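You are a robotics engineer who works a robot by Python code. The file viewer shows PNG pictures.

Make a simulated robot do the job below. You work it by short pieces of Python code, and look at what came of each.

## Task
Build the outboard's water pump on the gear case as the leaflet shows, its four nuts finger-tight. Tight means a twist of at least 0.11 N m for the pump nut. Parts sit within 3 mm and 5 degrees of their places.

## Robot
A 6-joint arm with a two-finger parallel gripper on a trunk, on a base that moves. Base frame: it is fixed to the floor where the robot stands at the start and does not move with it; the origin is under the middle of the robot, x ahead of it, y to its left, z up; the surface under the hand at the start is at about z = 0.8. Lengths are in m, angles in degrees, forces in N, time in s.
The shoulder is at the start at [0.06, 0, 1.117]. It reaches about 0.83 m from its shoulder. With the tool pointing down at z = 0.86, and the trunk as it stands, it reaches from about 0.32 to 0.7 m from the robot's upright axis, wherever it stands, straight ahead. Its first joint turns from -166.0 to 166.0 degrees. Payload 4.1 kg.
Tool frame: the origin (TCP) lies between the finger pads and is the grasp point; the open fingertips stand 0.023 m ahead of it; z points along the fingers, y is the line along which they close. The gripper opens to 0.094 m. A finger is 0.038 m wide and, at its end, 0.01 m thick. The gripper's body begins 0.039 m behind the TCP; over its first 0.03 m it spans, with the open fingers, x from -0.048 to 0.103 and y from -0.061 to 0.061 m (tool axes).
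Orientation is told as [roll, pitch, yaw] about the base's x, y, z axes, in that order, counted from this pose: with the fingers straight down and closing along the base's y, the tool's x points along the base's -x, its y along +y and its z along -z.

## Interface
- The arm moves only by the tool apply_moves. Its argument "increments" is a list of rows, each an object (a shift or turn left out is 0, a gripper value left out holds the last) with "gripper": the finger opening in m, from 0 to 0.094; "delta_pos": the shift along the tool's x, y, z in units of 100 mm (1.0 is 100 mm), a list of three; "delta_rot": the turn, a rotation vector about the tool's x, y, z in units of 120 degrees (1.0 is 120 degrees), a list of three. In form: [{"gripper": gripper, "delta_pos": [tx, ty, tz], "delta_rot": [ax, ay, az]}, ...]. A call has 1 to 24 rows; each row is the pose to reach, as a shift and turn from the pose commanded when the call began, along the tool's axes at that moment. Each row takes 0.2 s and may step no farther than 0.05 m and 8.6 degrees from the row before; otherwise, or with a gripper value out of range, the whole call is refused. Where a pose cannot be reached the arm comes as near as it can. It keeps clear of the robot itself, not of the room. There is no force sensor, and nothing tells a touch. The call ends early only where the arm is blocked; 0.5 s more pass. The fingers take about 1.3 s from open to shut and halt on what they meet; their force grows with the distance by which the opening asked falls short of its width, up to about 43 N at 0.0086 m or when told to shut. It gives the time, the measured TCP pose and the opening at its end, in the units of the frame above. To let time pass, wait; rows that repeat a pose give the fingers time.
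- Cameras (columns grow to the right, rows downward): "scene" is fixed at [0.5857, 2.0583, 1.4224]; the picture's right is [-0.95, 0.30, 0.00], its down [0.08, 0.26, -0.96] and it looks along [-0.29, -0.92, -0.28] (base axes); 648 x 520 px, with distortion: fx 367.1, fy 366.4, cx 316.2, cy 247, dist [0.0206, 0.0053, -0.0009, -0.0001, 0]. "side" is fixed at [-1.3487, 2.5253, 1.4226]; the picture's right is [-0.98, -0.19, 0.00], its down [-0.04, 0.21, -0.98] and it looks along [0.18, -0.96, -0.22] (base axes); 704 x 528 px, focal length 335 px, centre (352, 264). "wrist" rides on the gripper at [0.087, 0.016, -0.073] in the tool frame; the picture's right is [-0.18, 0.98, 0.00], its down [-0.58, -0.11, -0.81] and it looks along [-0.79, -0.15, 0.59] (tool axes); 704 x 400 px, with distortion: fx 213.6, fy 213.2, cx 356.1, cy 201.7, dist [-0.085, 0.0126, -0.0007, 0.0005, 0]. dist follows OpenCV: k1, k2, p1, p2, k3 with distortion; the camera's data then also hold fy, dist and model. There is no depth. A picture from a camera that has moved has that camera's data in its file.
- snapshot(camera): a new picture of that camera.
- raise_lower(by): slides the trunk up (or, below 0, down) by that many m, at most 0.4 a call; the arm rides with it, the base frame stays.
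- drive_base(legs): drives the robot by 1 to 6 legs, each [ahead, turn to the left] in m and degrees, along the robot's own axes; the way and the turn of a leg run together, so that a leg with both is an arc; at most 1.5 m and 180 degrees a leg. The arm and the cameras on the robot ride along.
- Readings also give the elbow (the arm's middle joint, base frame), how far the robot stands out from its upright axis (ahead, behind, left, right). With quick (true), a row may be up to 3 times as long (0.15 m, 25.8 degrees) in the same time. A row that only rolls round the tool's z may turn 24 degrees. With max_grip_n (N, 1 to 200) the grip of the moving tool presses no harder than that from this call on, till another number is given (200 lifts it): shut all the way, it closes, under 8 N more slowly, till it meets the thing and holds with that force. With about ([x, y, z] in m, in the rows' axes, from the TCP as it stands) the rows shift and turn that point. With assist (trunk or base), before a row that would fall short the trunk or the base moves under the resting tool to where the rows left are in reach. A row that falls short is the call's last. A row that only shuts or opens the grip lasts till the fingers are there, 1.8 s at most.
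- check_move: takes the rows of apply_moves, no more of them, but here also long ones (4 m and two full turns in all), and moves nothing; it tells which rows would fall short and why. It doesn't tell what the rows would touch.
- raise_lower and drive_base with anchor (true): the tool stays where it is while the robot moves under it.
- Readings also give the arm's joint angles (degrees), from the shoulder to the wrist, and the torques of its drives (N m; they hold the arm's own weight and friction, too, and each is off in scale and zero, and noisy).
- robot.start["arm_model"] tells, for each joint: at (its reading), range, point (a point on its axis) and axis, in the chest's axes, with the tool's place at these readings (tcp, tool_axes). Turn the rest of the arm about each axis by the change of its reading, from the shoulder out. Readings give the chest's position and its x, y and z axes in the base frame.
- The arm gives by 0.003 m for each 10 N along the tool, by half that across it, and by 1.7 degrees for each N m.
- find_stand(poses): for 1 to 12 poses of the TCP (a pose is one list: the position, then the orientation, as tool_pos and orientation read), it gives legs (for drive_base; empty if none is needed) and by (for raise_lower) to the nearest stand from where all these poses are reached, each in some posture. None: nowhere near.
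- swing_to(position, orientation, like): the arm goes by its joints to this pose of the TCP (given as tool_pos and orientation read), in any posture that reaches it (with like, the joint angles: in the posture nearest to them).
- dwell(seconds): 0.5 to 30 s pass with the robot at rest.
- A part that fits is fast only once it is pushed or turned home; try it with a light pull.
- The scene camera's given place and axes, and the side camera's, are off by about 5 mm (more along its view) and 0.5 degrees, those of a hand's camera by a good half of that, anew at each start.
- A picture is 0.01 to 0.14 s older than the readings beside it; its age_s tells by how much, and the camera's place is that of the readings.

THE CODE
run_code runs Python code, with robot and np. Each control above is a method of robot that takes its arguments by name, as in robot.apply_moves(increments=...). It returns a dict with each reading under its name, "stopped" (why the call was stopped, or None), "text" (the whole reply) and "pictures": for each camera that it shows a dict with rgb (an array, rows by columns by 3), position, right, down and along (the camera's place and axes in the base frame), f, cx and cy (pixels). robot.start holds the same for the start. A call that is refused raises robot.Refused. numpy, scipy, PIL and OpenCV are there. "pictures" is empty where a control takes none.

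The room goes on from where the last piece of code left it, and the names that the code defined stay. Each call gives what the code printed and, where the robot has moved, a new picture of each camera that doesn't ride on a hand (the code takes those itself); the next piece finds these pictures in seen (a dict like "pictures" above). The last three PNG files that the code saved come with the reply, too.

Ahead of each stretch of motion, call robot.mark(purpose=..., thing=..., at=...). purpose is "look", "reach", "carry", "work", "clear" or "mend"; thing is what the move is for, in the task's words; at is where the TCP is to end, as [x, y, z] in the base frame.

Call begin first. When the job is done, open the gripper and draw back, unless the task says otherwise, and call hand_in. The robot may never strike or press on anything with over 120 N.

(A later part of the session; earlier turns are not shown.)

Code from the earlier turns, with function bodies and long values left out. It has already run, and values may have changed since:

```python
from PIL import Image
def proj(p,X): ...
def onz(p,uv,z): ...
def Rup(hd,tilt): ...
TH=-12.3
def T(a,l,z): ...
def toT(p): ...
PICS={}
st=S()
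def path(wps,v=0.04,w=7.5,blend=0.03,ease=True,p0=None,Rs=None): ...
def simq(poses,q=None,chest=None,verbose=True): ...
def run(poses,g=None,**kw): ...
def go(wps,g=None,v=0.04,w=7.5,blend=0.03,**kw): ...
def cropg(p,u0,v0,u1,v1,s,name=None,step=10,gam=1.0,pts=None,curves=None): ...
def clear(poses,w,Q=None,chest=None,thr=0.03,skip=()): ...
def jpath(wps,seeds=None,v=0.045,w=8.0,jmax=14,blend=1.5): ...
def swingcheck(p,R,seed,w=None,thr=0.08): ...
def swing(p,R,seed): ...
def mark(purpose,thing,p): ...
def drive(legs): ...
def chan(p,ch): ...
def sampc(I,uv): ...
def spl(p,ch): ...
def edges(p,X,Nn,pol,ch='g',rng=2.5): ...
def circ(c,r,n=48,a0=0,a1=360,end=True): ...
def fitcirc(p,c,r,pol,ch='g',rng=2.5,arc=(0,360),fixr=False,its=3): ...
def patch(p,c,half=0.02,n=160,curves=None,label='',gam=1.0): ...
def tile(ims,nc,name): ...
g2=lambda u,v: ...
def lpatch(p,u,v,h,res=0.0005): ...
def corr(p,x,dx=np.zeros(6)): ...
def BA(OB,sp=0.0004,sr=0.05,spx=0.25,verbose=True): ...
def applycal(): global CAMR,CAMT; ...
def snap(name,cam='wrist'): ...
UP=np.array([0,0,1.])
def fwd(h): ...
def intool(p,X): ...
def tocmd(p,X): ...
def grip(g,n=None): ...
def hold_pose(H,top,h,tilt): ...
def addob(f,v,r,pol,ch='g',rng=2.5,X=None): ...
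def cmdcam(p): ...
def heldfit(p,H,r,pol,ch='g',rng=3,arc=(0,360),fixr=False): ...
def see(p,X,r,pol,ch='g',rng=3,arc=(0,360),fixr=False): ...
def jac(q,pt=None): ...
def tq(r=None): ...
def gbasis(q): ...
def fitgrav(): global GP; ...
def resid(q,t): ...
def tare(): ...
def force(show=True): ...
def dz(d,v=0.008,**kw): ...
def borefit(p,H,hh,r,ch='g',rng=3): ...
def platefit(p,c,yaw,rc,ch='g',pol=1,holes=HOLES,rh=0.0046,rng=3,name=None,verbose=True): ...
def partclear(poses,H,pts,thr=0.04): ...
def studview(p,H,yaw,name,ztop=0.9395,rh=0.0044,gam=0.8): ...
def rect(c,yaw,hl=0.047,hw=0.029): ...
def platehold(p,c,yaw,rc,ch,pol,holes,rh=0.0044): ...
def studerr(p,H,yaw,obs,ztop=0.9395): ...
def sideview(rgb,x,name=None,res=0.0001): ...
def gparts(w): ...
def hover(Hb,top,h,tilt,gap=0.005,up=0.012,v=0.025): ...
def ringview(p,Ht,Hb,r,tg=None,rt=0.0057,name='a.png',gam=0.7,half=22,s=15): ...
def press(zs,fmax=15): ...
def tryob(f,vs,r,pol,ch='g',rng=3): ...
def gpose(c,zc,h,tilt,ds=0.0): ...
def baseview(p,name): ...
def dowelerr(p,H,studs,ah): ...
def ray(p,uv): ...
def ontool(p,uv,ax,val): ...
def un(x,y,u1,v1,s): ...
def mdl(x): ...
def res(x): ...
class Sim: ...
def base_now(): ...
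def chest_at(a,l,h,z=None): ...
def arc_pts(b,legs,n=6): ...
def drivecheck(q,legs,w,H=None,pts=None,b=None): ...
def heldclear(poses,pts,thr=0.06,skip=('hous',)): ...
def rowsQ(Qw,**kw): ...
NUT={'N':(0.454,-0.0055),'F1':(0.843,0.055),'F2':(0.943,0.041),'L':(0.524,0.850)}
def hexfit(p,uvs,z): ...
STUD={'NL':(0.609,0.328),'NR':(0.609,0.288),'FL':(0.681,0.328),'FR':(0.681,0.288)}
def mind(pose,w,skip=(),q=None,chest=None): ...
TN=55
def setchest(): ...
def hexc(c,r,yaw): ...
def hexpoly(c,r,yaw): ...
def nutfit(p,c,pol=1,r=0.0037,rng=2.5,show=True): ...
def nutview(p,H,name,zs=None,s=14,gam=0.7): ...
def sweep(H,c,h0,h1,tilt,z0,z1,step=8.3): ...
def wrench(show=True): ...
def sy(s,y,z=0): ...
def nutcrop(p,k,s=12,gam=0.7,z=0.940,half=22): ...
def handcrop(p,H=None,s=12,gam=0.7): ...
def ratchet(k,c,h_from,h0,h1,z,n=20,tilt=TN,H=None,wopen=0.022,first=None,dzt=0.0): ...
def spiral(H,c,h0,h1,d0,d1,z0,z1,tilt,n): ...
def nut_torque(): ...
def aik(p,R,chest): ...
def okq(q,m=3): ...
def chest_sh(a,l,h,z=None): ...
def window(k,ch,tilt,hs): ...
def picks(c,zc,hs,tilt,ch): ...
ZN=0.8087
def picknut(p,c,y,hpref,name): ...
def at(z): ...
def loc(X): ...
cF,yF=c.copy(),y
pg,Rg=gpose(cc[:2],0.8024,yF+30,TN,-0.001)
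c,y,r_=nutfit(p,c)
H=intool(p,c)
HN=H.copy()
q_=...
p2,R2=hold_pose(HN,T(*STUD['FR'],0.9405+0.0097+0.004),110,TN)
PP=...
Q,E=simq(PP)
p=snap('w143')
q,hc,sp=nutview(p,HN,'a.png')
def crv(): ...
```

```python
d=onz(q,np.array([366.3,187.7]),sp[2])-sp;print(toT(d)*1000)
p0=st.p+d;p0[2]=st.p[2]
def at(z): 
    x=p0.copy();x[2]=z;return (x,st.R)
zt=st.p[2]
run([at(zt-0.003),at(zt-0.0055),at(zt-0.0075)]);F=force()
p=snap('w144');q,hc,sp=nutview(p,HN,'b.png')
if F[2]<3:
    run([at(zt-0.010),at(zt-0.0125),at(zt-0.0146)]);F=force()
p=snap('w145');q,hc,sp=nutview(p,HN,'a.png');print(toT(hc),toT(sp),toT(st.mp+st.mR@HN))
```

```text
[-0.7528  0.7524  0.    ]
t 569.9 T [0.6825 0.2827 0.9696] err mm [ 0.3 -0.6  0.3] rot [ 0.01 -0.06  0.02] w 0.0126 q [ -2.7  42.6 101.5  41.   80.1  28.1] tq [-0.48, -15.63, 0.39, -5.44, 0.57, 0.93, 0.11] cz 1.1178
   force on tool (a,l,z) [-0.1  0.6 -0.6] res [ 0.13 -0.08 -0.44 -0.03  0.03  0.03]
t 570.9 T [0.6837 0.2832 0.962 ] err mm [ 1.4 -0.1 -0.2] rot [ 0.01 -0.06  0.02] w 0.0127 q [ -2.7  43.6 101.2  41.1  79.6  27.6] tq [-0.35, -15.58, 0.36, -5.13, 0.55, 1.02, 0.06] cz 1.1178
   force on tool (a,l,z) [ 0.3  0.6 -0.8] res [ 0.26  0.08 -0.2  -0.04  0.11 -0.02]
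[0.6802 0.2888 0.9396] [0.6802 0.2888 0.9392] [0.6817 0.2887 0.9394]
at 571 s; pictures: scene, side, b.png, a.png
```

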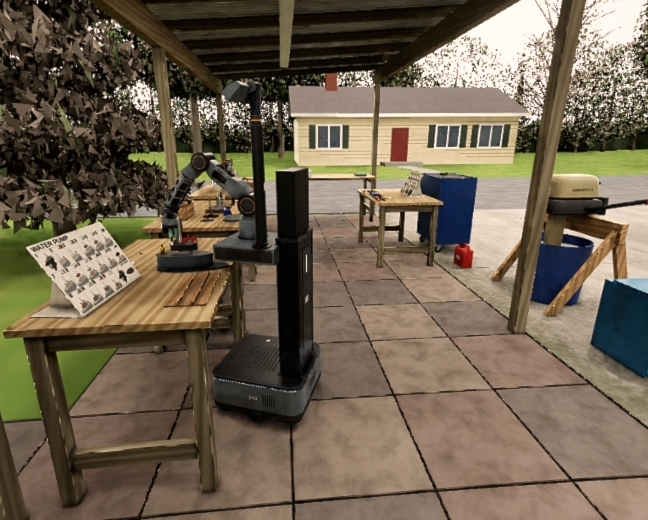

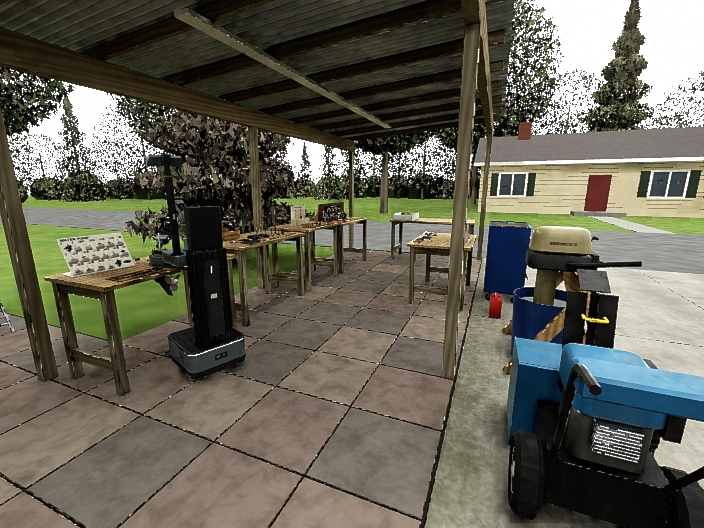

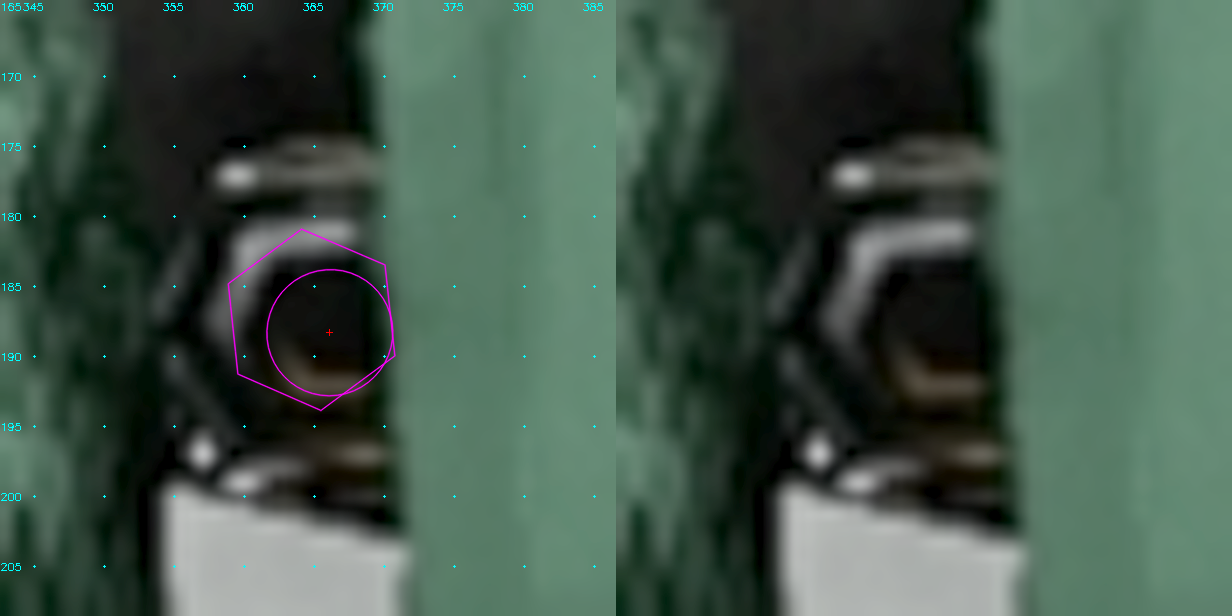

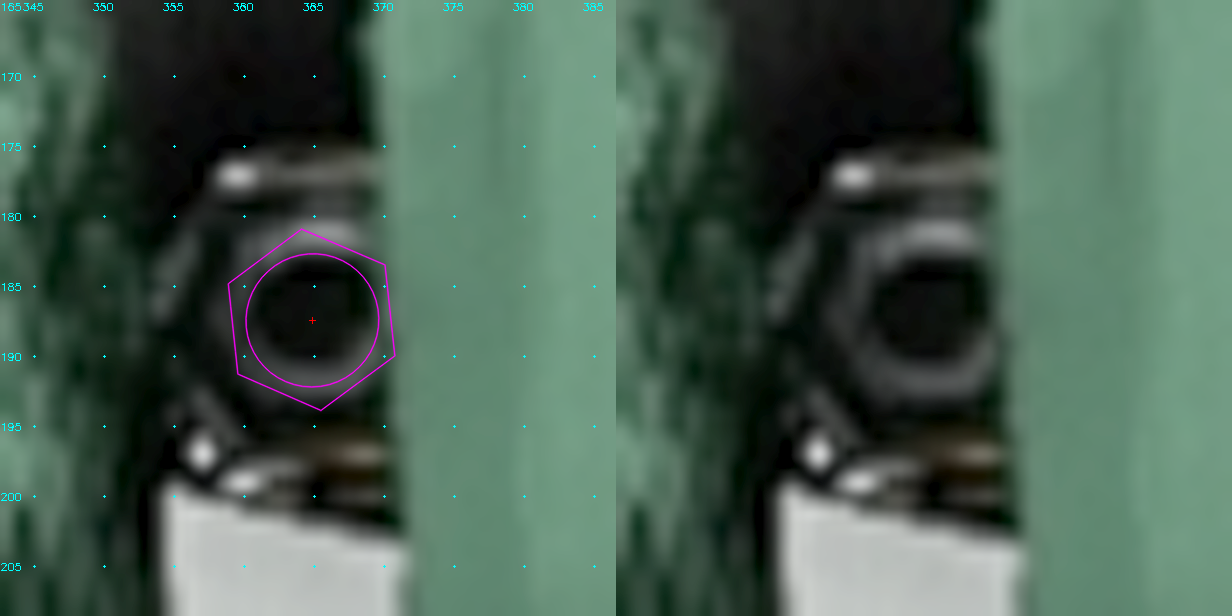

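```python
F=press([0.9604],3)
if F[2]<2: F=press([0.9592],3)
```

```text
t 571.3 T [0.6836 0.2832 0.962 ] err mm [ 1.3 -0.1  1.6] rot [-0.08 -0.13  0.04] w 0.0126 q [ -2.7  43.7 101.   41.2  79.7  27.5] tq [0.62, -12.65, 0.39, -4.59, -0.08, -0.08, 0.03] cz 1.1178
   force on tool (a,l,z) [-0.1  2.9  6.5] res [ 1.23  3.04  0.35 -0.68 -0.99 -0.05]
at 571 s; pictures: scene, side
```

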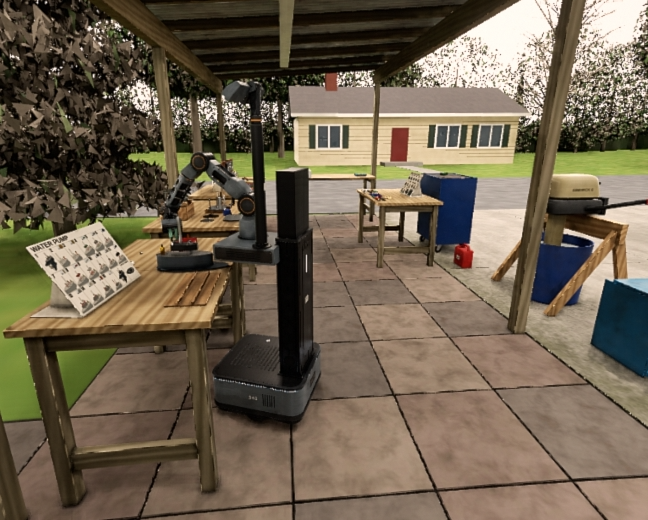

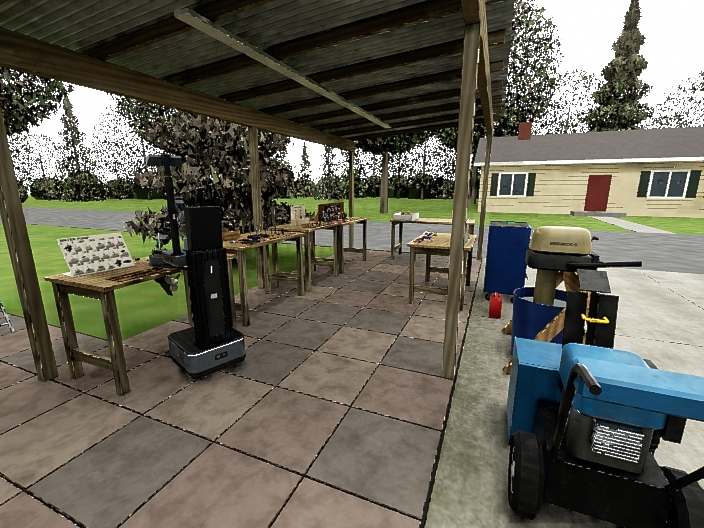

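```python
def ratchet2(c,h_from,h0,h1,z,n=20,wopen=0.022):
    back=sweep(HN,c,h_from,h0,TN,z+0.0004,z+0.0004,step=8.58);turn=sweep(HN,c,h0,h1,TN,z,z-0.0003,step=8.58)
    run([(st.p,st.R)]+back+[back[-1]],g=[wopen]*(1+len(back))+[0.0],max_grip_n=n)
    w0=st.w;force();pa=snap('n%d'%len(PICS))
    run(turn);nut_torque()
    p=snap('n%d'%len(PICS));print('   w',w0,'->',st.w)
    return pa,p
cN=(0.6807,0.2886)
S=sweep(HN,cN,110,50,TN,0.9604,0.9602)
mark('work','pump nut',S[-1][0])
run(S);force();p=snap('n%d'%len(PICS));crops=[handcrop(p,HN,s=8)];tot=60
pa,p=ratchet2(cN,50,230,50,0.9605);tot+=180
crops+=[handcrop(pa,HN,s=8),handcrop(p,HN,s=8)]
Image.fromarray(np.hstack(crops)).save('a.png')
Image.fromarray(pa['rgb']).save('b.png')
```

```text
t 573.6 T [0.6772 0.2842 0.9616] err mm [0.2 0.  1.4] rot [ 0.12 -0.16  0.2 ] w 0.0126 q [  1.1  28.9 133.9  95.7  51.6  21.1] tq [0.81, -8.87, 0.35, -3.65, 0.52, -0.38, 0.01] cz 1.1176
   force on tool (a,l,z) [-1.5  3.5  7.2] res [ 1.42  2.6   0.16  0.1  -1.34 -0.07]
t 580.6 T [0.6843 0.2928 0.9614] err mm [-0.1 -0.2  0.5] rot [-0.02  0.11 -0.18] w 0.0126 q [-33.7  48.5  91.4 -29.2  89.3 -22.6] tq [0.89, -16.61, 0.41, -6.29, -0.87, 0.66, 0.08] cz 1.1176
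   force on tool (a,l,z) [-2.8  3.   0.5] res [ 1.5   0.2  -1.06 -0.61 -0.28  0.  ]
t 585.4 T [0.6772 0.2842 0.9618] err mm [0.2 0.  1.6] rot [ 0.18 -0.24 -0.  ] w 0.0123 q [  1.   29.  133.9  96.2  51.6  20.8] tq [0.94, -10.67, 0.42, -4.16, 0.43, -0.1, 0.08] cz 1.1176
   F [0.3 4.1 3.4] twist 0.012 w 0.0123
   w 0.0126 -> 0.0123
at 585 s; pictures: scene, side, a.png, b.png
```

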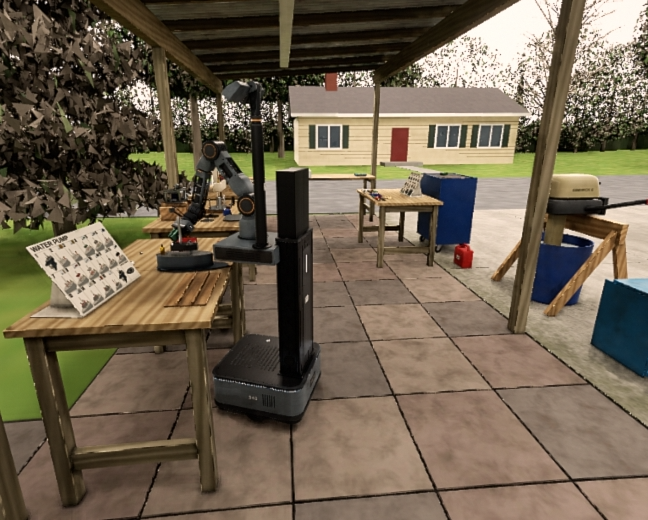

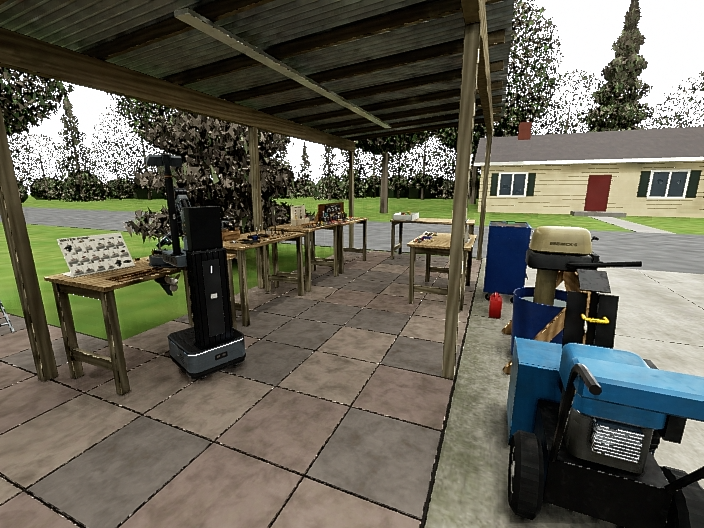

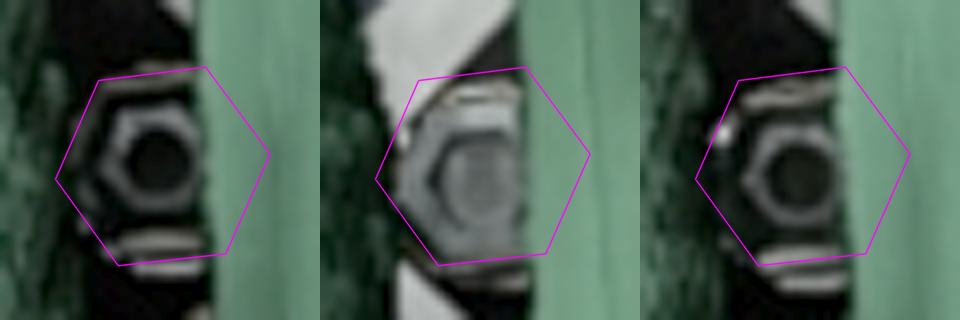

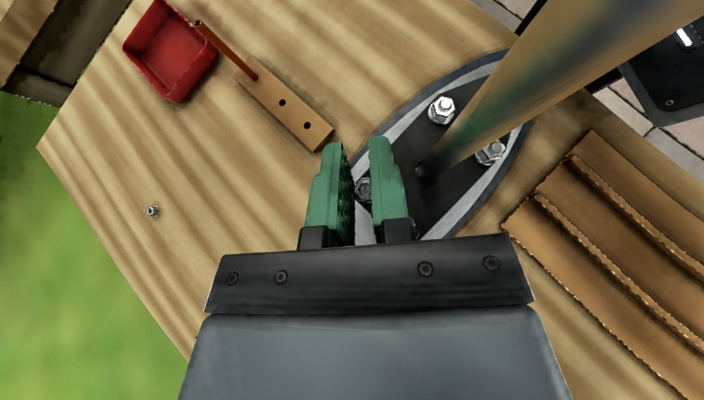

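```python
cN=(0.6805,0.2891);crops=[]
for z in [0.9603,0.9600,0.9597,0.9594,0.9591,0.9589]:
    pa,p=ratchet2(cN,50,230,50,z);tot+=180
    crops.append(np.vstack([handcrop(pa,HN,s=5),handcrop(p,HN,s=5)]))
    if st.w>0.0128: print('wide');break
print(tot)
Image.fromarray(np.hstack(crops)).save('a.png')
```

```text
t 592.0 T [0.6835 0.2916 0.9598] err mm [-0.8 -2.  -0.9] rot [-0.05  0.34  0.05] w 0.0124 q [-33.7  48.7  91.3 -29.3  89.4 -22.8] tq [-0.48, -15.65, 0.48, -5.75, -0.48, -0.13, 0.15] cz 1.1176
   force on tool (a,l,z) [-4.   0.5  4.8] res [ 0.13  1.18 -0.54 -0.22 -1.08  0.07]
t 596.7 T [0.6765 0.2853 0.9598] err mm [-0.3  0.6 -0.2] rot [ 0.08 -0.19  0.32] w 0.0124 q [  0.9  29.1 133.8  95.8  51.6  20.8] tq [1.28, -11.51, 0.4, -3.4, 0.26, 0.41, 0.13] cz 1.1175
   F [ 4.   4.7 -1.4] twist 0.054 w 0.0124
   w 0.0124 -> 0.0124
t 603.3 T [0.6838 0.2927 0.9603] err mm [-0.4 -0.8 -0.1] rot [ 0.1   0.33 -0.11] w 0.0124 q [-33.7  48.6  91.4 -29.2  89.1 -22.8] tq [-0.18, -16.78, 0.4, -6.35, -0.76, 0.54, 0.14] cz 1.1176
   force on tool (a,l,z) [-3.5  1.2  0.4] res [ 0.43  0.04 -1.13 -0.5  -0.4   0.06]
t 608.2 T [0.6781 0.284  0.9601] err mm [ 1.3 -0.7  0.4] rot [ 0.15 -0.01 -0.14] w 0.0124 q [  0.9  29.1 133.9  96.1  51.5  20.9] tq [0.24, -11.95, 0.41, -4.17, 0.59, 0.35, 0.03] cz 1.1176
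   F [-0.8  2.6  1.7] twist -0.012 w 0.0124
   w 0.0124 -> 0.0124
t 615.1 T [0.6844 0.2924 0.9601] err mm [ 0.2 -1.1  0. ] rot [-0.05 -0.03 -0.12] w 0.0126 q [-33.8  48.6  91.5 -29.2  88.9 -22.5] tq [-0.7, -16.58, 0.37, -5.12, -0.2, 0.84, 0.08] cz 1.1176
   force on tool (a,l,z) [-0.  -0.2  0.7] res [-0.09  0.23  0.09  0.06 -0.1   0.  ]
t 619.8 T [0.6768 0.2844 0.9598] err mm [ 0.1 -0.2  0.4] rot [ 0.15 -0.01  0.16] w 0.0123 q [  1.   29.3 133.7  95.8  51.5  20.9] tq [0.58, -12.12, 0.41, -4.49, 0.48, 0.5, 0.11] cz 1.1175
   F [ 0.8  3.2 -0.2] twist 0.029 w 0.0123
   w 0.0126 -> 0.0123
t 626.7 T [0.6844 0.2925 0.9602] err mm [ 0.2 -1.   0.4] rot [ 0.03  0.15 -0.16] w 0.0126 q [-33.7  48.7  91.4 -29.2  89.1 -22.6] tq [-0.68, -17.33, 0.4, -6.16, -0.83, 0.45, 0.19] cz 1.1176
   force on tool (a,l,z) [-4.3  0.7  0.2] res [-0.07 -0.51 -0.95 -0.57 -0.49  0.11]
t 631.6 T [0.6771 0.2843 0.9581] err mm [ 0.3 -0.4 -1. ] rot [0.08 0.18 0.05] w 0.0123 q [  0.8  29.1 133.9  96.1  51.2  21. ] tq [0.53, -11.25, 0.46, -4.49, 0.45, 0.52, 0.12] cz 1.1175
   F [0.6 2.7 0.2] twist 0.036 w 0.0123
   w 0.0126 -> 0.0123
t 638.5 T [0.6844 0.2925 0.9586] err mm [ 0.2 -1.  -0.9] rot [-0.06  0.08  0.  ] w 0.0126 q [-33.7  48.6  91.6 -29.3  88.9 -22.5] tq [-0.69, -16.21, 0.36, -5.63, -0.32, 0.94, 0.07] cz 1.1176
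   force on tool (a,l,z) [-0.5 -0.1 -0.2] res [-0.08  0.59 -0.43 -0.06 -0.   -0.01]
t 643.4 T [0.6779 0.2846 0.959 ] err mm [ 1.2 -0.1  0.2] rot [ 0.15 -0.01 -0.04] w 0.0123 q [  0.8  29.3 133.8  96.2  51.4  20.7] tq [1.32, -12.74, 0.46, -4.77, 0.75, 0.24, 0.02] cz 1.1175
   F [-0.2  5.3 -0.2] twist -0.002 w 0.0123
   w 0.0126 -> 0.0123
t 649.7 T [0.6837 0.2915 0.9599] err mm [-0.5 -2.   0.6] rot [-0.    0.38 -0.03] w 0.0124 q [-33.7  48.8  91.4 -29.3  89.1 -22.7] tq [-0.64, -17.04, 0.46, -5.21, -0.51, 0.75, 0.15] cz 1.1176
   force on tool (a,l,z) [-1.4  0.6  0.3] res [-0.03 -0.21 -0.01 -0.25 -0.19  0.07]
t 654.5 T [0.6773 0.2851 0.9586] err mm [0.5 0.5 0. ] rot [ 0.23 -0.2  -0.22] w 0.0123 q [  0.9  29.4 133.9  96.5  51.6  20.4] tq [1.35, -12.13, 0.34, -4.19, 0.51, 0.43, 0.13] cz 1.1175
   F [ 2.3  4.9 -1.5] twist 0.085 w 0.0123
   w 0.0124 -> 0.0123
1320
at 654 s; pictures: scene, side, a.png
```

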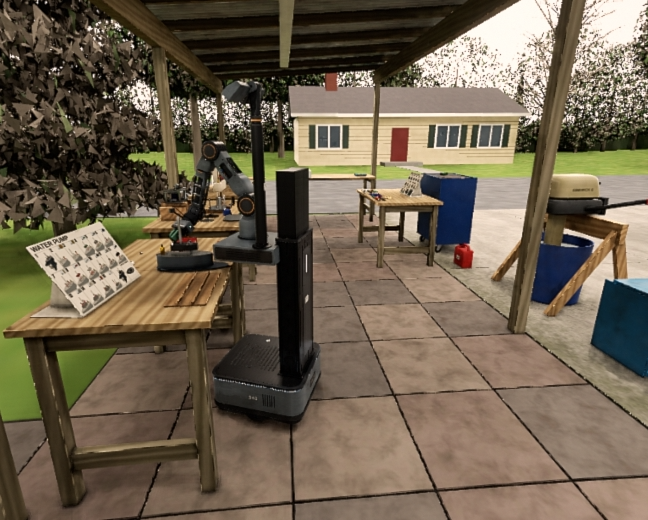

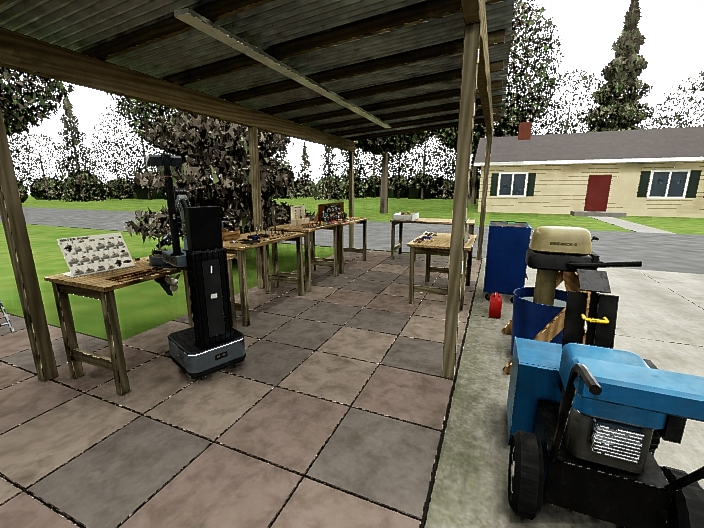

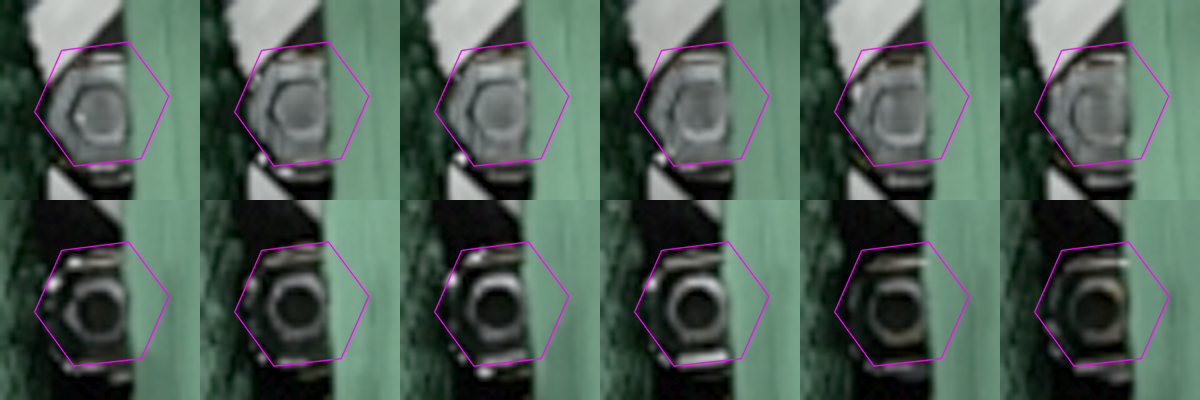

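```python
def finish(c,h_from,h0,hs,z=0.9586):
    back=sweep(HN,c,h_from,h0,TN,z+0.0003,z+0.0003,step=8.58)
    run([(st.p,st.R)]+back+[back[-1]],g=[0.022]*(1+len(back))+[0.0],max_grip_n=26)
    nut_torque();crops=[handcrop(snap('n%d'%len(PICS)),HN,s=5)];h=h0;tws=[]
    for h1 in hs:
        S=sweep(HN,c,h,h1,TN,z,z,step=8.58)
        run(S if abs(h-h1)>8.5 else S[-1:]);h=h1
        tw=nut_torque();tws.append(tw);crops.append(handcrop(snap('n%d'%len(PICS)),HN,s=5))
        if tw>0.2 and (st.w>=0.0126 or (len(tws)>1 and tws[-2]>0.15)): break
        if st.w>=0.0129: break
    Image.fromarray(np.hstack(crops)).save('a.png');return h
hE=finish(cN,50,230,[86,78,71,65,59]);print(hE)
```

```text
t 660.9 T [0.6844 0.2922 0.9585] err mm [ 0.1 -1.4 -0.4] rot [ 0.2   0.03 -0.15] w 0.0122 q [-33.7  48.7  91.6 -29.3  88.9 -22.6] tq [-0.78, -16.38, 0.44, -5.19, -0.25, 0.85, 0.07] cz 1.1176
   F [-0.1 -0.1  0.5] twist -0.024 w 0.0122
t 664.9 T [0.679  0.2835 0.9593] err mm [-1.1  0.1  0.7] rot [-0.   0.  -0.1] w 0.0123 q [  1.   38.  114.2  58.2  66.9  28.9] tq [0.64, -13.91, 0.46, -5.56, 0.94, 0.45, 0.08] cz 1.1176
   F [-2.   2.4 -0.2] twist 0.113 w 0.0123
t 665.6 T [0.6795 0.2835 0.9586] err mm [0.2 0.  0. ] rot [-0.05 -0.1   0.14] w 0.0123 q [  1.7  35.9 118.7  64.8  63.   28.2] tq [1.38, -13.43, 0.39, -4.31, 0.32, 0.04, 0.1] cz 1.1174
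   F [0.7 4.9 1.8] twist 0.076 w 0.0123
t 666.1 T [0.6788 0.2832 0.9584] err mm [ 0.2 -0.4 -0.2] rot [ 0.14 -0.15  0.02] w 0.0125 q [  2.2  34.3 122.6  71.6  59.8  26.9] tq [1.62, -13.15, 0.36, -4.62, 0.61, 0.12, 0.2] cz 1.1174
   F [0.8 5.1 0.3] twist 0.244 w 0.0125
t 666.6 T [0.6783 0.2835 0.9584] err mm [ 0.2 -0.3 -0.2] rot [-0.02 -0.2  -0.05] w 0.0125 q [  2.1  32.6 126.1  77.9  56.8  25.6] tq [0.32, -12.98, 0.34, -4.17, 0.72, 0.26, 0.16] cz 1.1174
   F [-0.6  2.2  1.7] twist 0.198 w 0.0125
t 667.4 T [0.6772 0.2833 0.9596] err mm [-0.3 -0.9  1. ] rot [ 0.15 -0.14  0.4 ] w 0.0126 q [  1.9  31.5 129.   84.3  54.8  23.9] tq [0.63, -11.97, 0.44, -4.19, 0.79, 0.48, 0.13] cz 1.1174
   F [-0.4  2.5  0.4] twist 0.184 w 0.0126
59
at 667 s; pictures: scene, side, a.png
```

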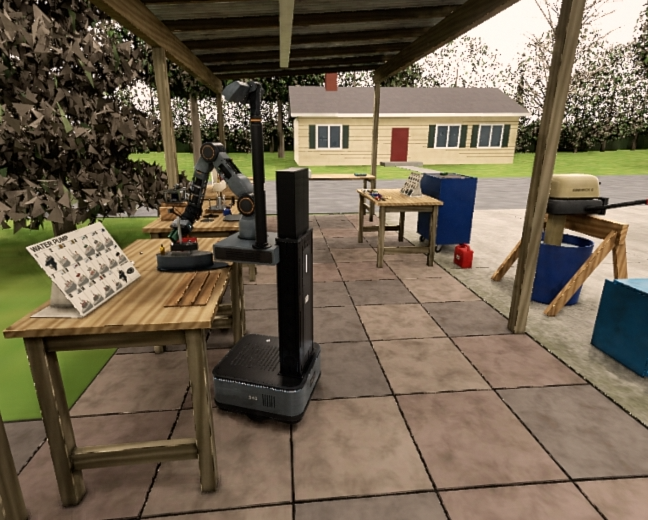

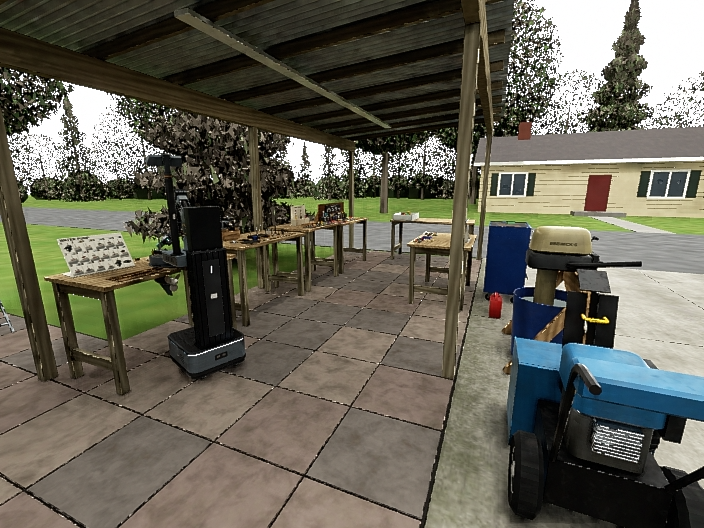

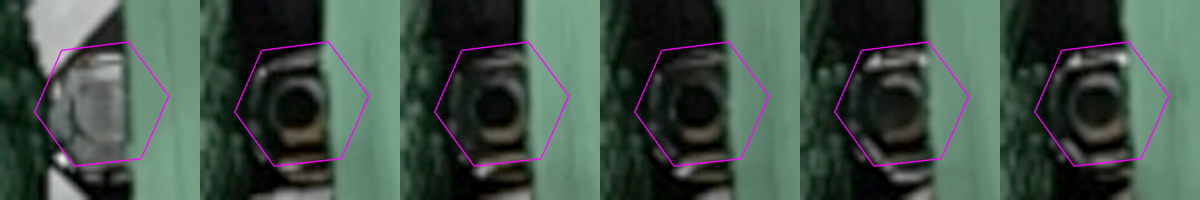

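```python
run(sweep(HN,cN,59,52,TN,0.9586,0.9586)[-1:]);nut_torque()
p=snap('n%d'%len(PICS))
ks=list(PICS.keys())[-6:]
Image.fromarray(np.hstack([handcrop(PICS[k],HN,s=8,gam=0.5) for k in ks[::2]+ks[-1:]])).save('a.png')
```

```text
t 667.9 T [0.6767 0.2838 0.959 ] err mm [-0.2 -0.8  0.4] rot [ 0.15 -0.27  0.42] w 0.0128 q [  1.3  29.9 132.6  93.   52.3  21.4] tq [1.06, -11.81, 0.48, -4.32, 0.88, 0.27, 0.17] cz 1.1174
   F [-0.3  3.7  0.8] twist 0.252 w 0.0128
at 668 s; pictures: scene, side, a.png
```

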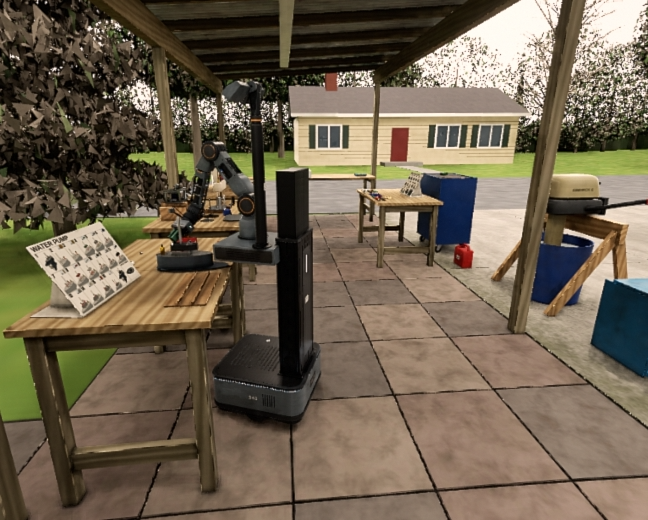

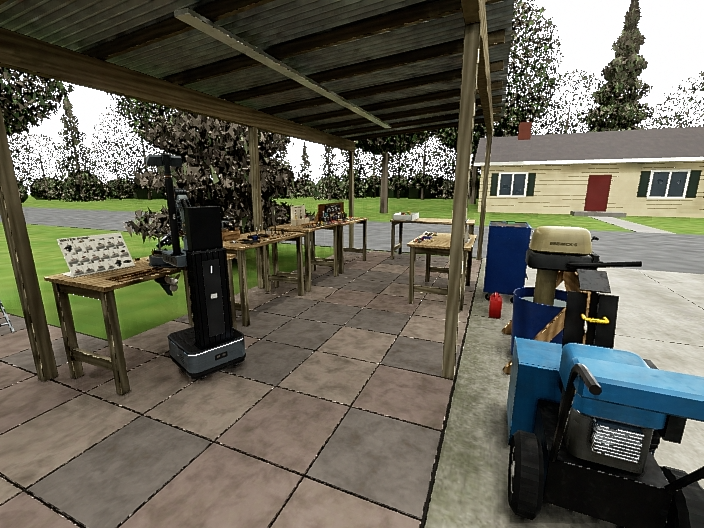

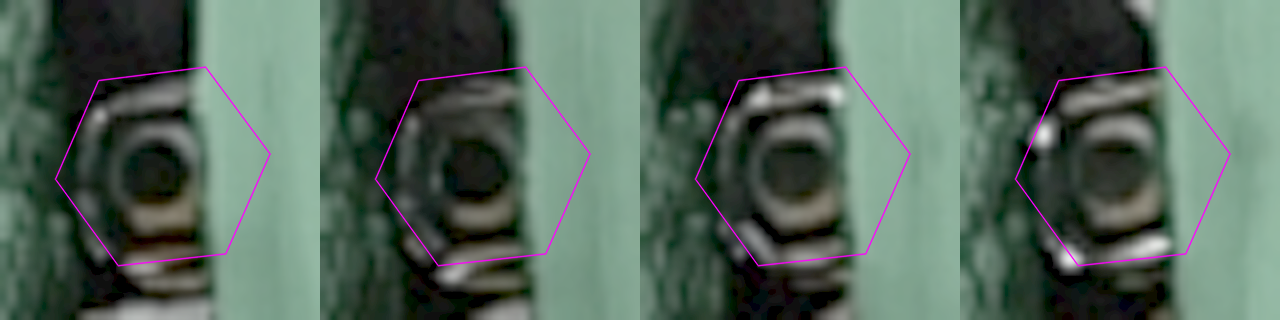

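```python
ph,Rh=gpose(NUT['F2'],0.8024+0.014,16,TN,-0.001)
PP=[(st.p,st.R)]+path([(st.p+UP*0.035+T(0.004,-0.006,0),st.R),(T(0.78,0.2,0.99),Rup(TH+38,TN)),(ph+UP*0.05,Rh),(ph,Rh)],v=0.042,blend=0.02)+[(ph,Rh)]
Q,E=simq(PP);clear(PP,0.024,Q,skip=('FR',));clear(PP[2:],0.024,Q[2:])
pg,Rg=gpose(NUT['F2'],0.8024,16,TN,-0.001);clear([(pg,Rg)],0.024,Q[-1:])
assert E.max()<1
mark('reach','pump nut',pg)
run(PP,g=[0.022,0.022]+[0.024]*(len(PP)-2) if False else 0.024)
p=snap('w146');c,y,r_=nutfit(p,T(*NUT['F2'],ZN))
u,v=np.round(proj(p,c)).astype(int)
Image.fromarray(cropg(p,u-25,v-25,u+25,v+25,14,step=0,gam=0.8,curves=[hexpoly(c,0.0041,y),hexpoly(c,0.0085,y)])).save('a.png')
Image.fromarray(p['rgb']).save('b.png')
```

```text
n 14 maxerr 0.0 maxstep [ 1.  7. 12.  4.  2.  7.] min [ 1. 26. 54. 85. 36. 21.] max [  9.  78. 133.  94.  52.  66.] end [ 9. 78. 54. 86. 36. 65.]
clear: fing-H 2.9@0, fing-shaft 7.9@0, fing-FL 12.0@0, body-shaft 12.2@0, fing-table 18.0@12, body-NR 22.9@0, fing-NR 27.1@0
clear: fing-table 18.0@10, body-shaft 19.4@0, fing-FR 24.7@0
clear: fing-table 4.0@0, body-table 28.4@0
t 671.3 T [0.9384 0.0354 0.8442] err mm [-0.1 -3.9 -1. ] rot [ 0.17  0.01 -0.05] w 0.0238 q [ 9.3 78.6 53.2 85.4 36.  65.4] tq [-0.4, -22.13, 0.48, -7.16, 0.67, 0.33, 0.06] cz 1.1158
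nut [0.9449 0.0405 0.8087] r 3.55 yaw -9.8 amp 0.12 72
at 671 s; pictures: scene, side, a.png, b.png
```

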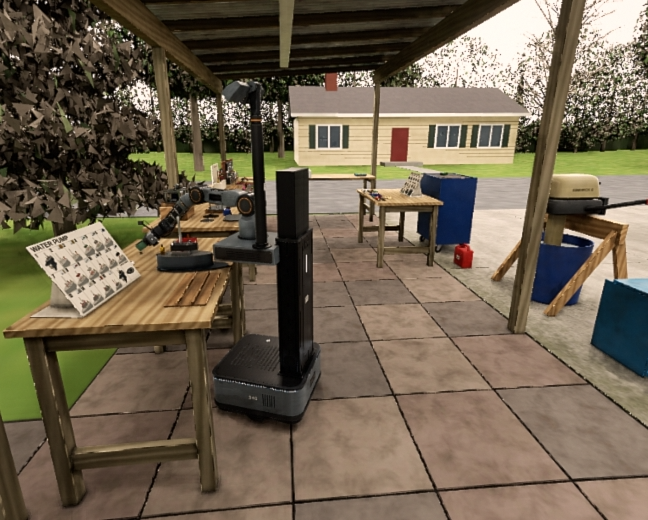

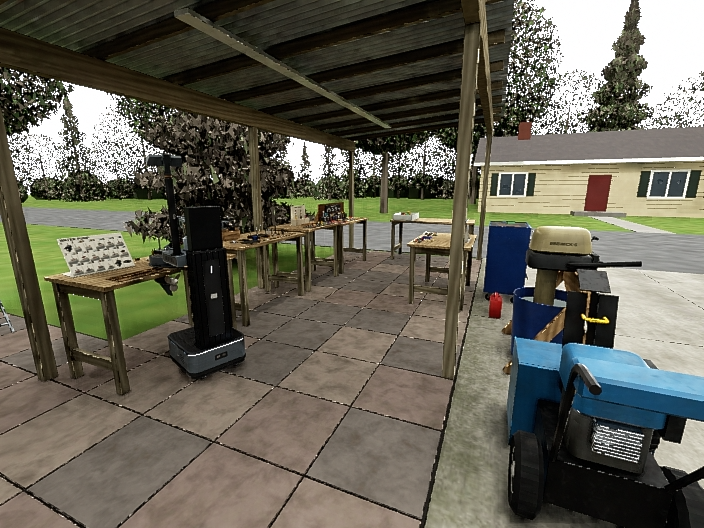

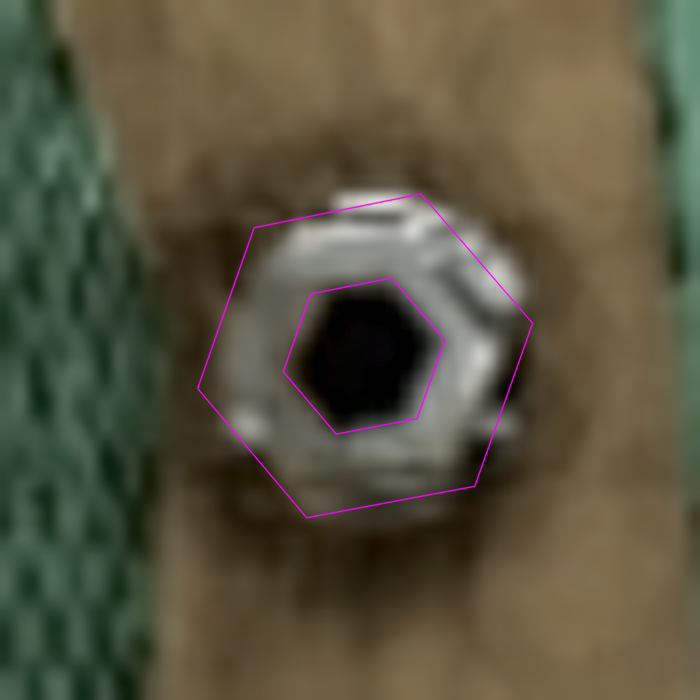

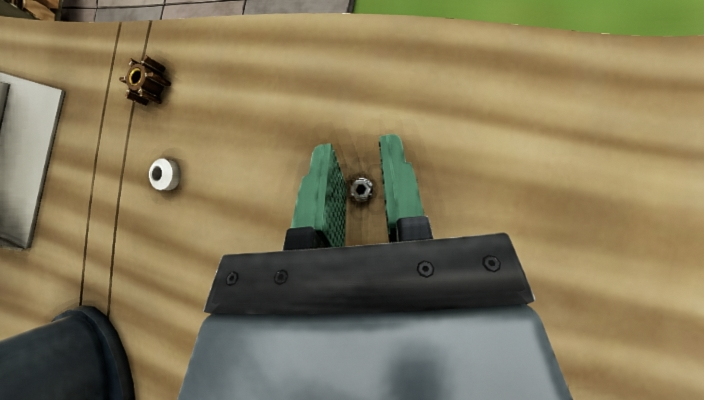

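```python
cF=c.copy();cc=toT(tocmd(p,cF));print(cc)
pg,Rg=gpose(cc[:2],0.8026,19,TN,-0.001);pg=pg+fwd(19)*-0.0003
go([(pg,Rg)],v=0.01)
p=snap('w147');c,y,r_=nutfit(p,T(*toT(cF)[:2],ZN));H=intool(p,c);print(H*1000)
crops=[handcrop(p,H)]
if abs(H[1])<0.002 and abs(H[0]+0.0145)<0.002:
    grip(0.0,15);p=snap('w148');c,y,r_=nutfit(p,c);H=intool(p,c);print(H*1000);crops.append(handcrop(p,H))
Image.fromarray(np.hstack(crops)).save('a.png')
```

```text
[0.9433 0.0453 0.809 ]
t 672.1 T [0.9361 0.0403 0.8297] err mm [-0.4 -2.6 -1.7] rot [ 0.05  0.11 -0.22] w 0.0238 q [ 9.5 81.2 50.6 83.5 38.4 64.9] tq [-0.4, -21.29, 0.36, -7.52, 0.62, 0.52, 0.11] cz 1.1158
nut [0.945  0.042  0.8087] r 3.87 yaw -15.7 amp 0.19 64
[-12.94     0.9278  18.739 ]
t 673.4 T [0.9361 0.0402 0.8301] err mm [-0.4 -2.7 -1.3] rot [ 0.05  0.11 -0.12] w 0.0125 q [ 9.6 81.1 50.7 83.5 38.4 64.9] tq [-0.55, -21.81, 0.39, -6.84, 0.71, 0.4, 0.02] cz 1.1158
nut [0.9449 0.0423 0.8087] r 3.52 yaw -8.3 amp 0.08 71
[-13.2269   0.5197  18.8679]
at 673 s; pictures: scene, side, a.png
```

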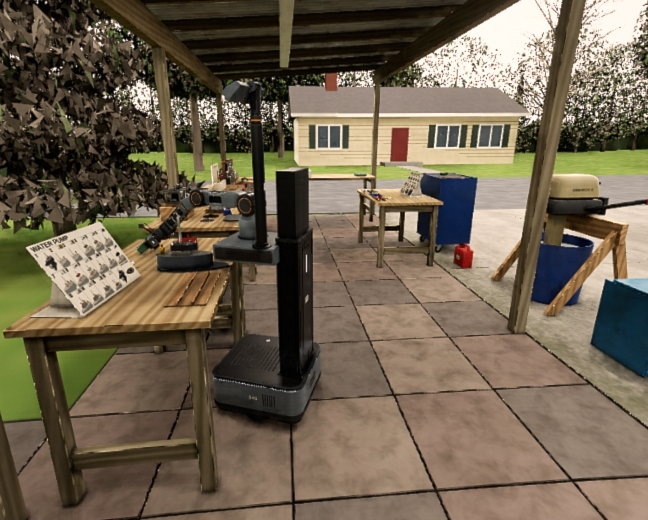

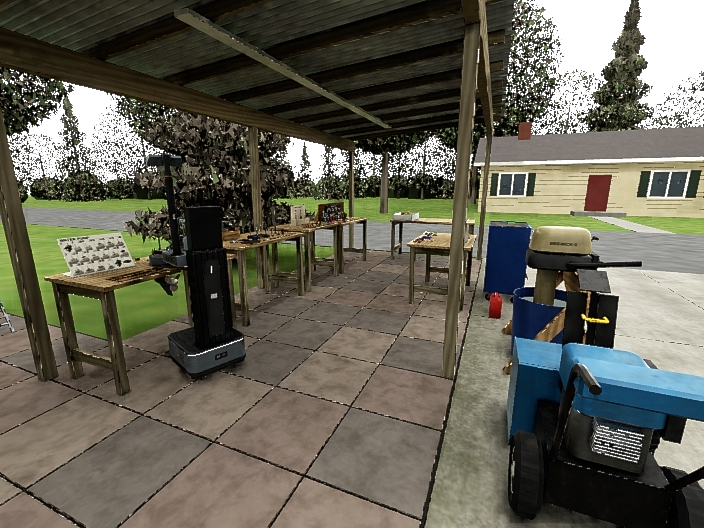

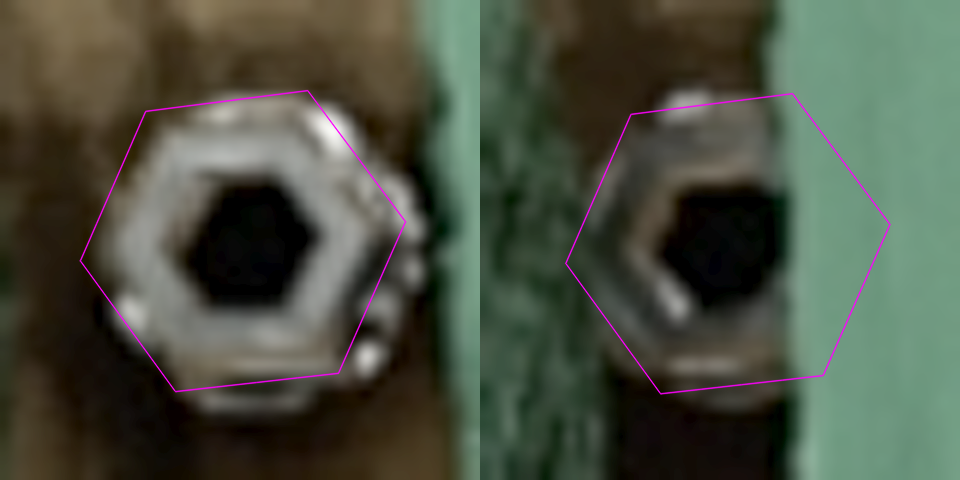

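```python
HN=H.copy();HN[1]=0
for hE in (110,120,130):
    print('--',hE)
    p2,R2=hold_pose(HN,T(*STUD['FL'],0.9405+0.0097+0.004),hE+60,TN)
    q_=aik(p2,R2,st.chest)
    for h0,h1,w in [(hE+60,hE,0.0125),(hE,hE+180,0.022)]:
        S=sweep(HN,STUD['FL'],h0,h1,TN,0.9586,0.9586)
        Q,E=simq(S,q=q_);q_=Q[-1];clear(S,w,Q,skip=('FL',))
```

```text
-- 110
n 9 maxerr 0.0 maxstep [2. 2. 4. 5. 4. 4.] min [-21.  43.  80.  12.  77.  10.] max [ -7.  54. 103.  45. 100.  29.] end [ -7.  43. 103.  45.  77.  29.]
clear: fing-H 2.9@0, fing-FR 5.3@4, fing-shaft 8.3@0, body-shaft 14.8@8, body-FR 23.9@8
n 23 maxerr 0.0 maxstep [2. 2. 5. 7. 4. 4.] min [-49.  35.  78. -67.  62. -29.] max [ -8.  55. 120.  42. 102.  28.] end [-49.  35. 120. -67.  62. -28.]
clear: fing-H 2.9@0, fing-FR 3.2@4, fing-shaft 4.9@6, cam-shaft 6.6@22, body-shaft 17.7@0, body-FR 24.2@0, fing-rod 28.9@12
-- 120
n 9 maxerr 0.0 maxstep [2. 2. 4. 4. 4. 4.] min [-24.  45.  79.   6.  82.   5.] max [ -9.  55.  98.  38. 101.  27.] end [-9. 45. 98. 38. 82. 27.]
clear: fing-H 2.9@0, fing-FR 5.3@5, fing-shaft 8.2@1, body-shaft 21.9@8, body-FR 24.8@8
n 23 maxerr 0.0 maxstep [2. 2. 5. 8. 4. 4.] min [-49.  33.  78. -77.  57. -29.] max [-10.  55. 125.  36. 102.  26.] end [-49.  33. 125. -77.  57. -26.]
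clear: fing-H 2.9@0, fing-FR 3.1@2, cam-shaft 4.9@22, fing-shaft 5.0@16, body-shaft 20.5@22, body-NL 25.1@22, body-FR 25.5@0, fing-rod 28.9@11
-- 130
n 9 maxerr 0.0 maxstep [2. 2. 3. 5. 3. 4.] min [-26.  48.  78.  -0.  87.  -0.] max [-11.  55.  93.  33. 102.  24.] end [-11.  48.  93.  33.  87.  24.]
clear: fing-H 2.9@0, fing-FR 5.2@7, fing-shaft 8.2@2, body-FR 26.6@8, body-shaft 29.0@8
n 23 maxerr 0.0 maxstep [2. 2. 5. 9. 4. 4.] min [-49.  30.  78. -88.  53. -29.] max [-12.  55. 131.  30. 102.  23.] end [-49.  30. 131. -88.  53. -23.]
clear: fing-H 2.9@0, fing-FR 3.1@1, cam-shaft 5.0@22, fing-shaft 5.0@15, body-shaft 13.4@22, body-NL 22.9@22, fing-NL 27.4@22, body-FR 27.6@0, fing-rod 29.0@10
at 673 s; pictures: none, as the robot has not moved
```

```python
p2,R2=hold_pose(HN,T(*STUD['FL'],0.9405+0.0097+0.004),172,TN)
PP=path([(st.p+UP*0.05+T(-0.02,0.01,0),Rup(TH+24,TN)),(T(0.79,0.21,0.99),Rup(TH+85,TN)),(T(0.735,0.305,1.01),Rup(TH+145,TN)),(p2+T(0.015,0,0.025),R2),(p2+UP*0.008,R2)],v=0.042,w=8,blend=0.02)+[(p2,R2)]
Q,E=simq(PP);clear(PP,0.0125,Q,thr=0.05)
assert E.max()<1
mark('carry','pump nut',p2-UP*0.014)
run(PP);st.tare=np.zeros(6);force()
p=snap('w149');q,hc,sp=nutview(p,HN,'a.png');print(toT(hc),toT(sp))
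Image.fromarray(np.vstack([cropg(x,280,90,450,220,5,step=10,gam=0.6,curves=crv()) for x in (q,p)])).save('b.png')
```

```text
n 23 maxerr 0.0 maxstep [3. 7. 7. 4. 5. 5.] min [-22.  50.  56.   8.  40.   7.] max [ 10.  76.  81.  84. 107.  63.] end [-22.  53.  80.   8. 102.   7.]
clear: fing-FL 7.7@22, fing-shaft 8.2@22, fing-FR 16.7@22, fing-H 20.2@22, fing-table 22.7@0, cam-shaft 40.3@22, body-table 47.2@0, fing-rod 48.9@22
t 678.5 T [0.6882 0.3258 0.9755] err mm [-0.6 -1.1 -0.4] rot [-0.07  0.13 -0.04] w 0.0124 q [-22.3  52.7  79.9   8.3 102.    7.5] tq [-0.52, -17.58, 0.45, -6.07, 0.3, 0.93, 0.12] cz 1.1158
   force on tool (a,l,z) [-0.9 -0.1  0. ] res [ 0.09  0.33 -0.4   0.04 -0.08  0.04]
[0.681  0.328  0.9542] [0.681  0.328  0.9394]
at 678 s; pictures: scene, side, a.png, b.png
```

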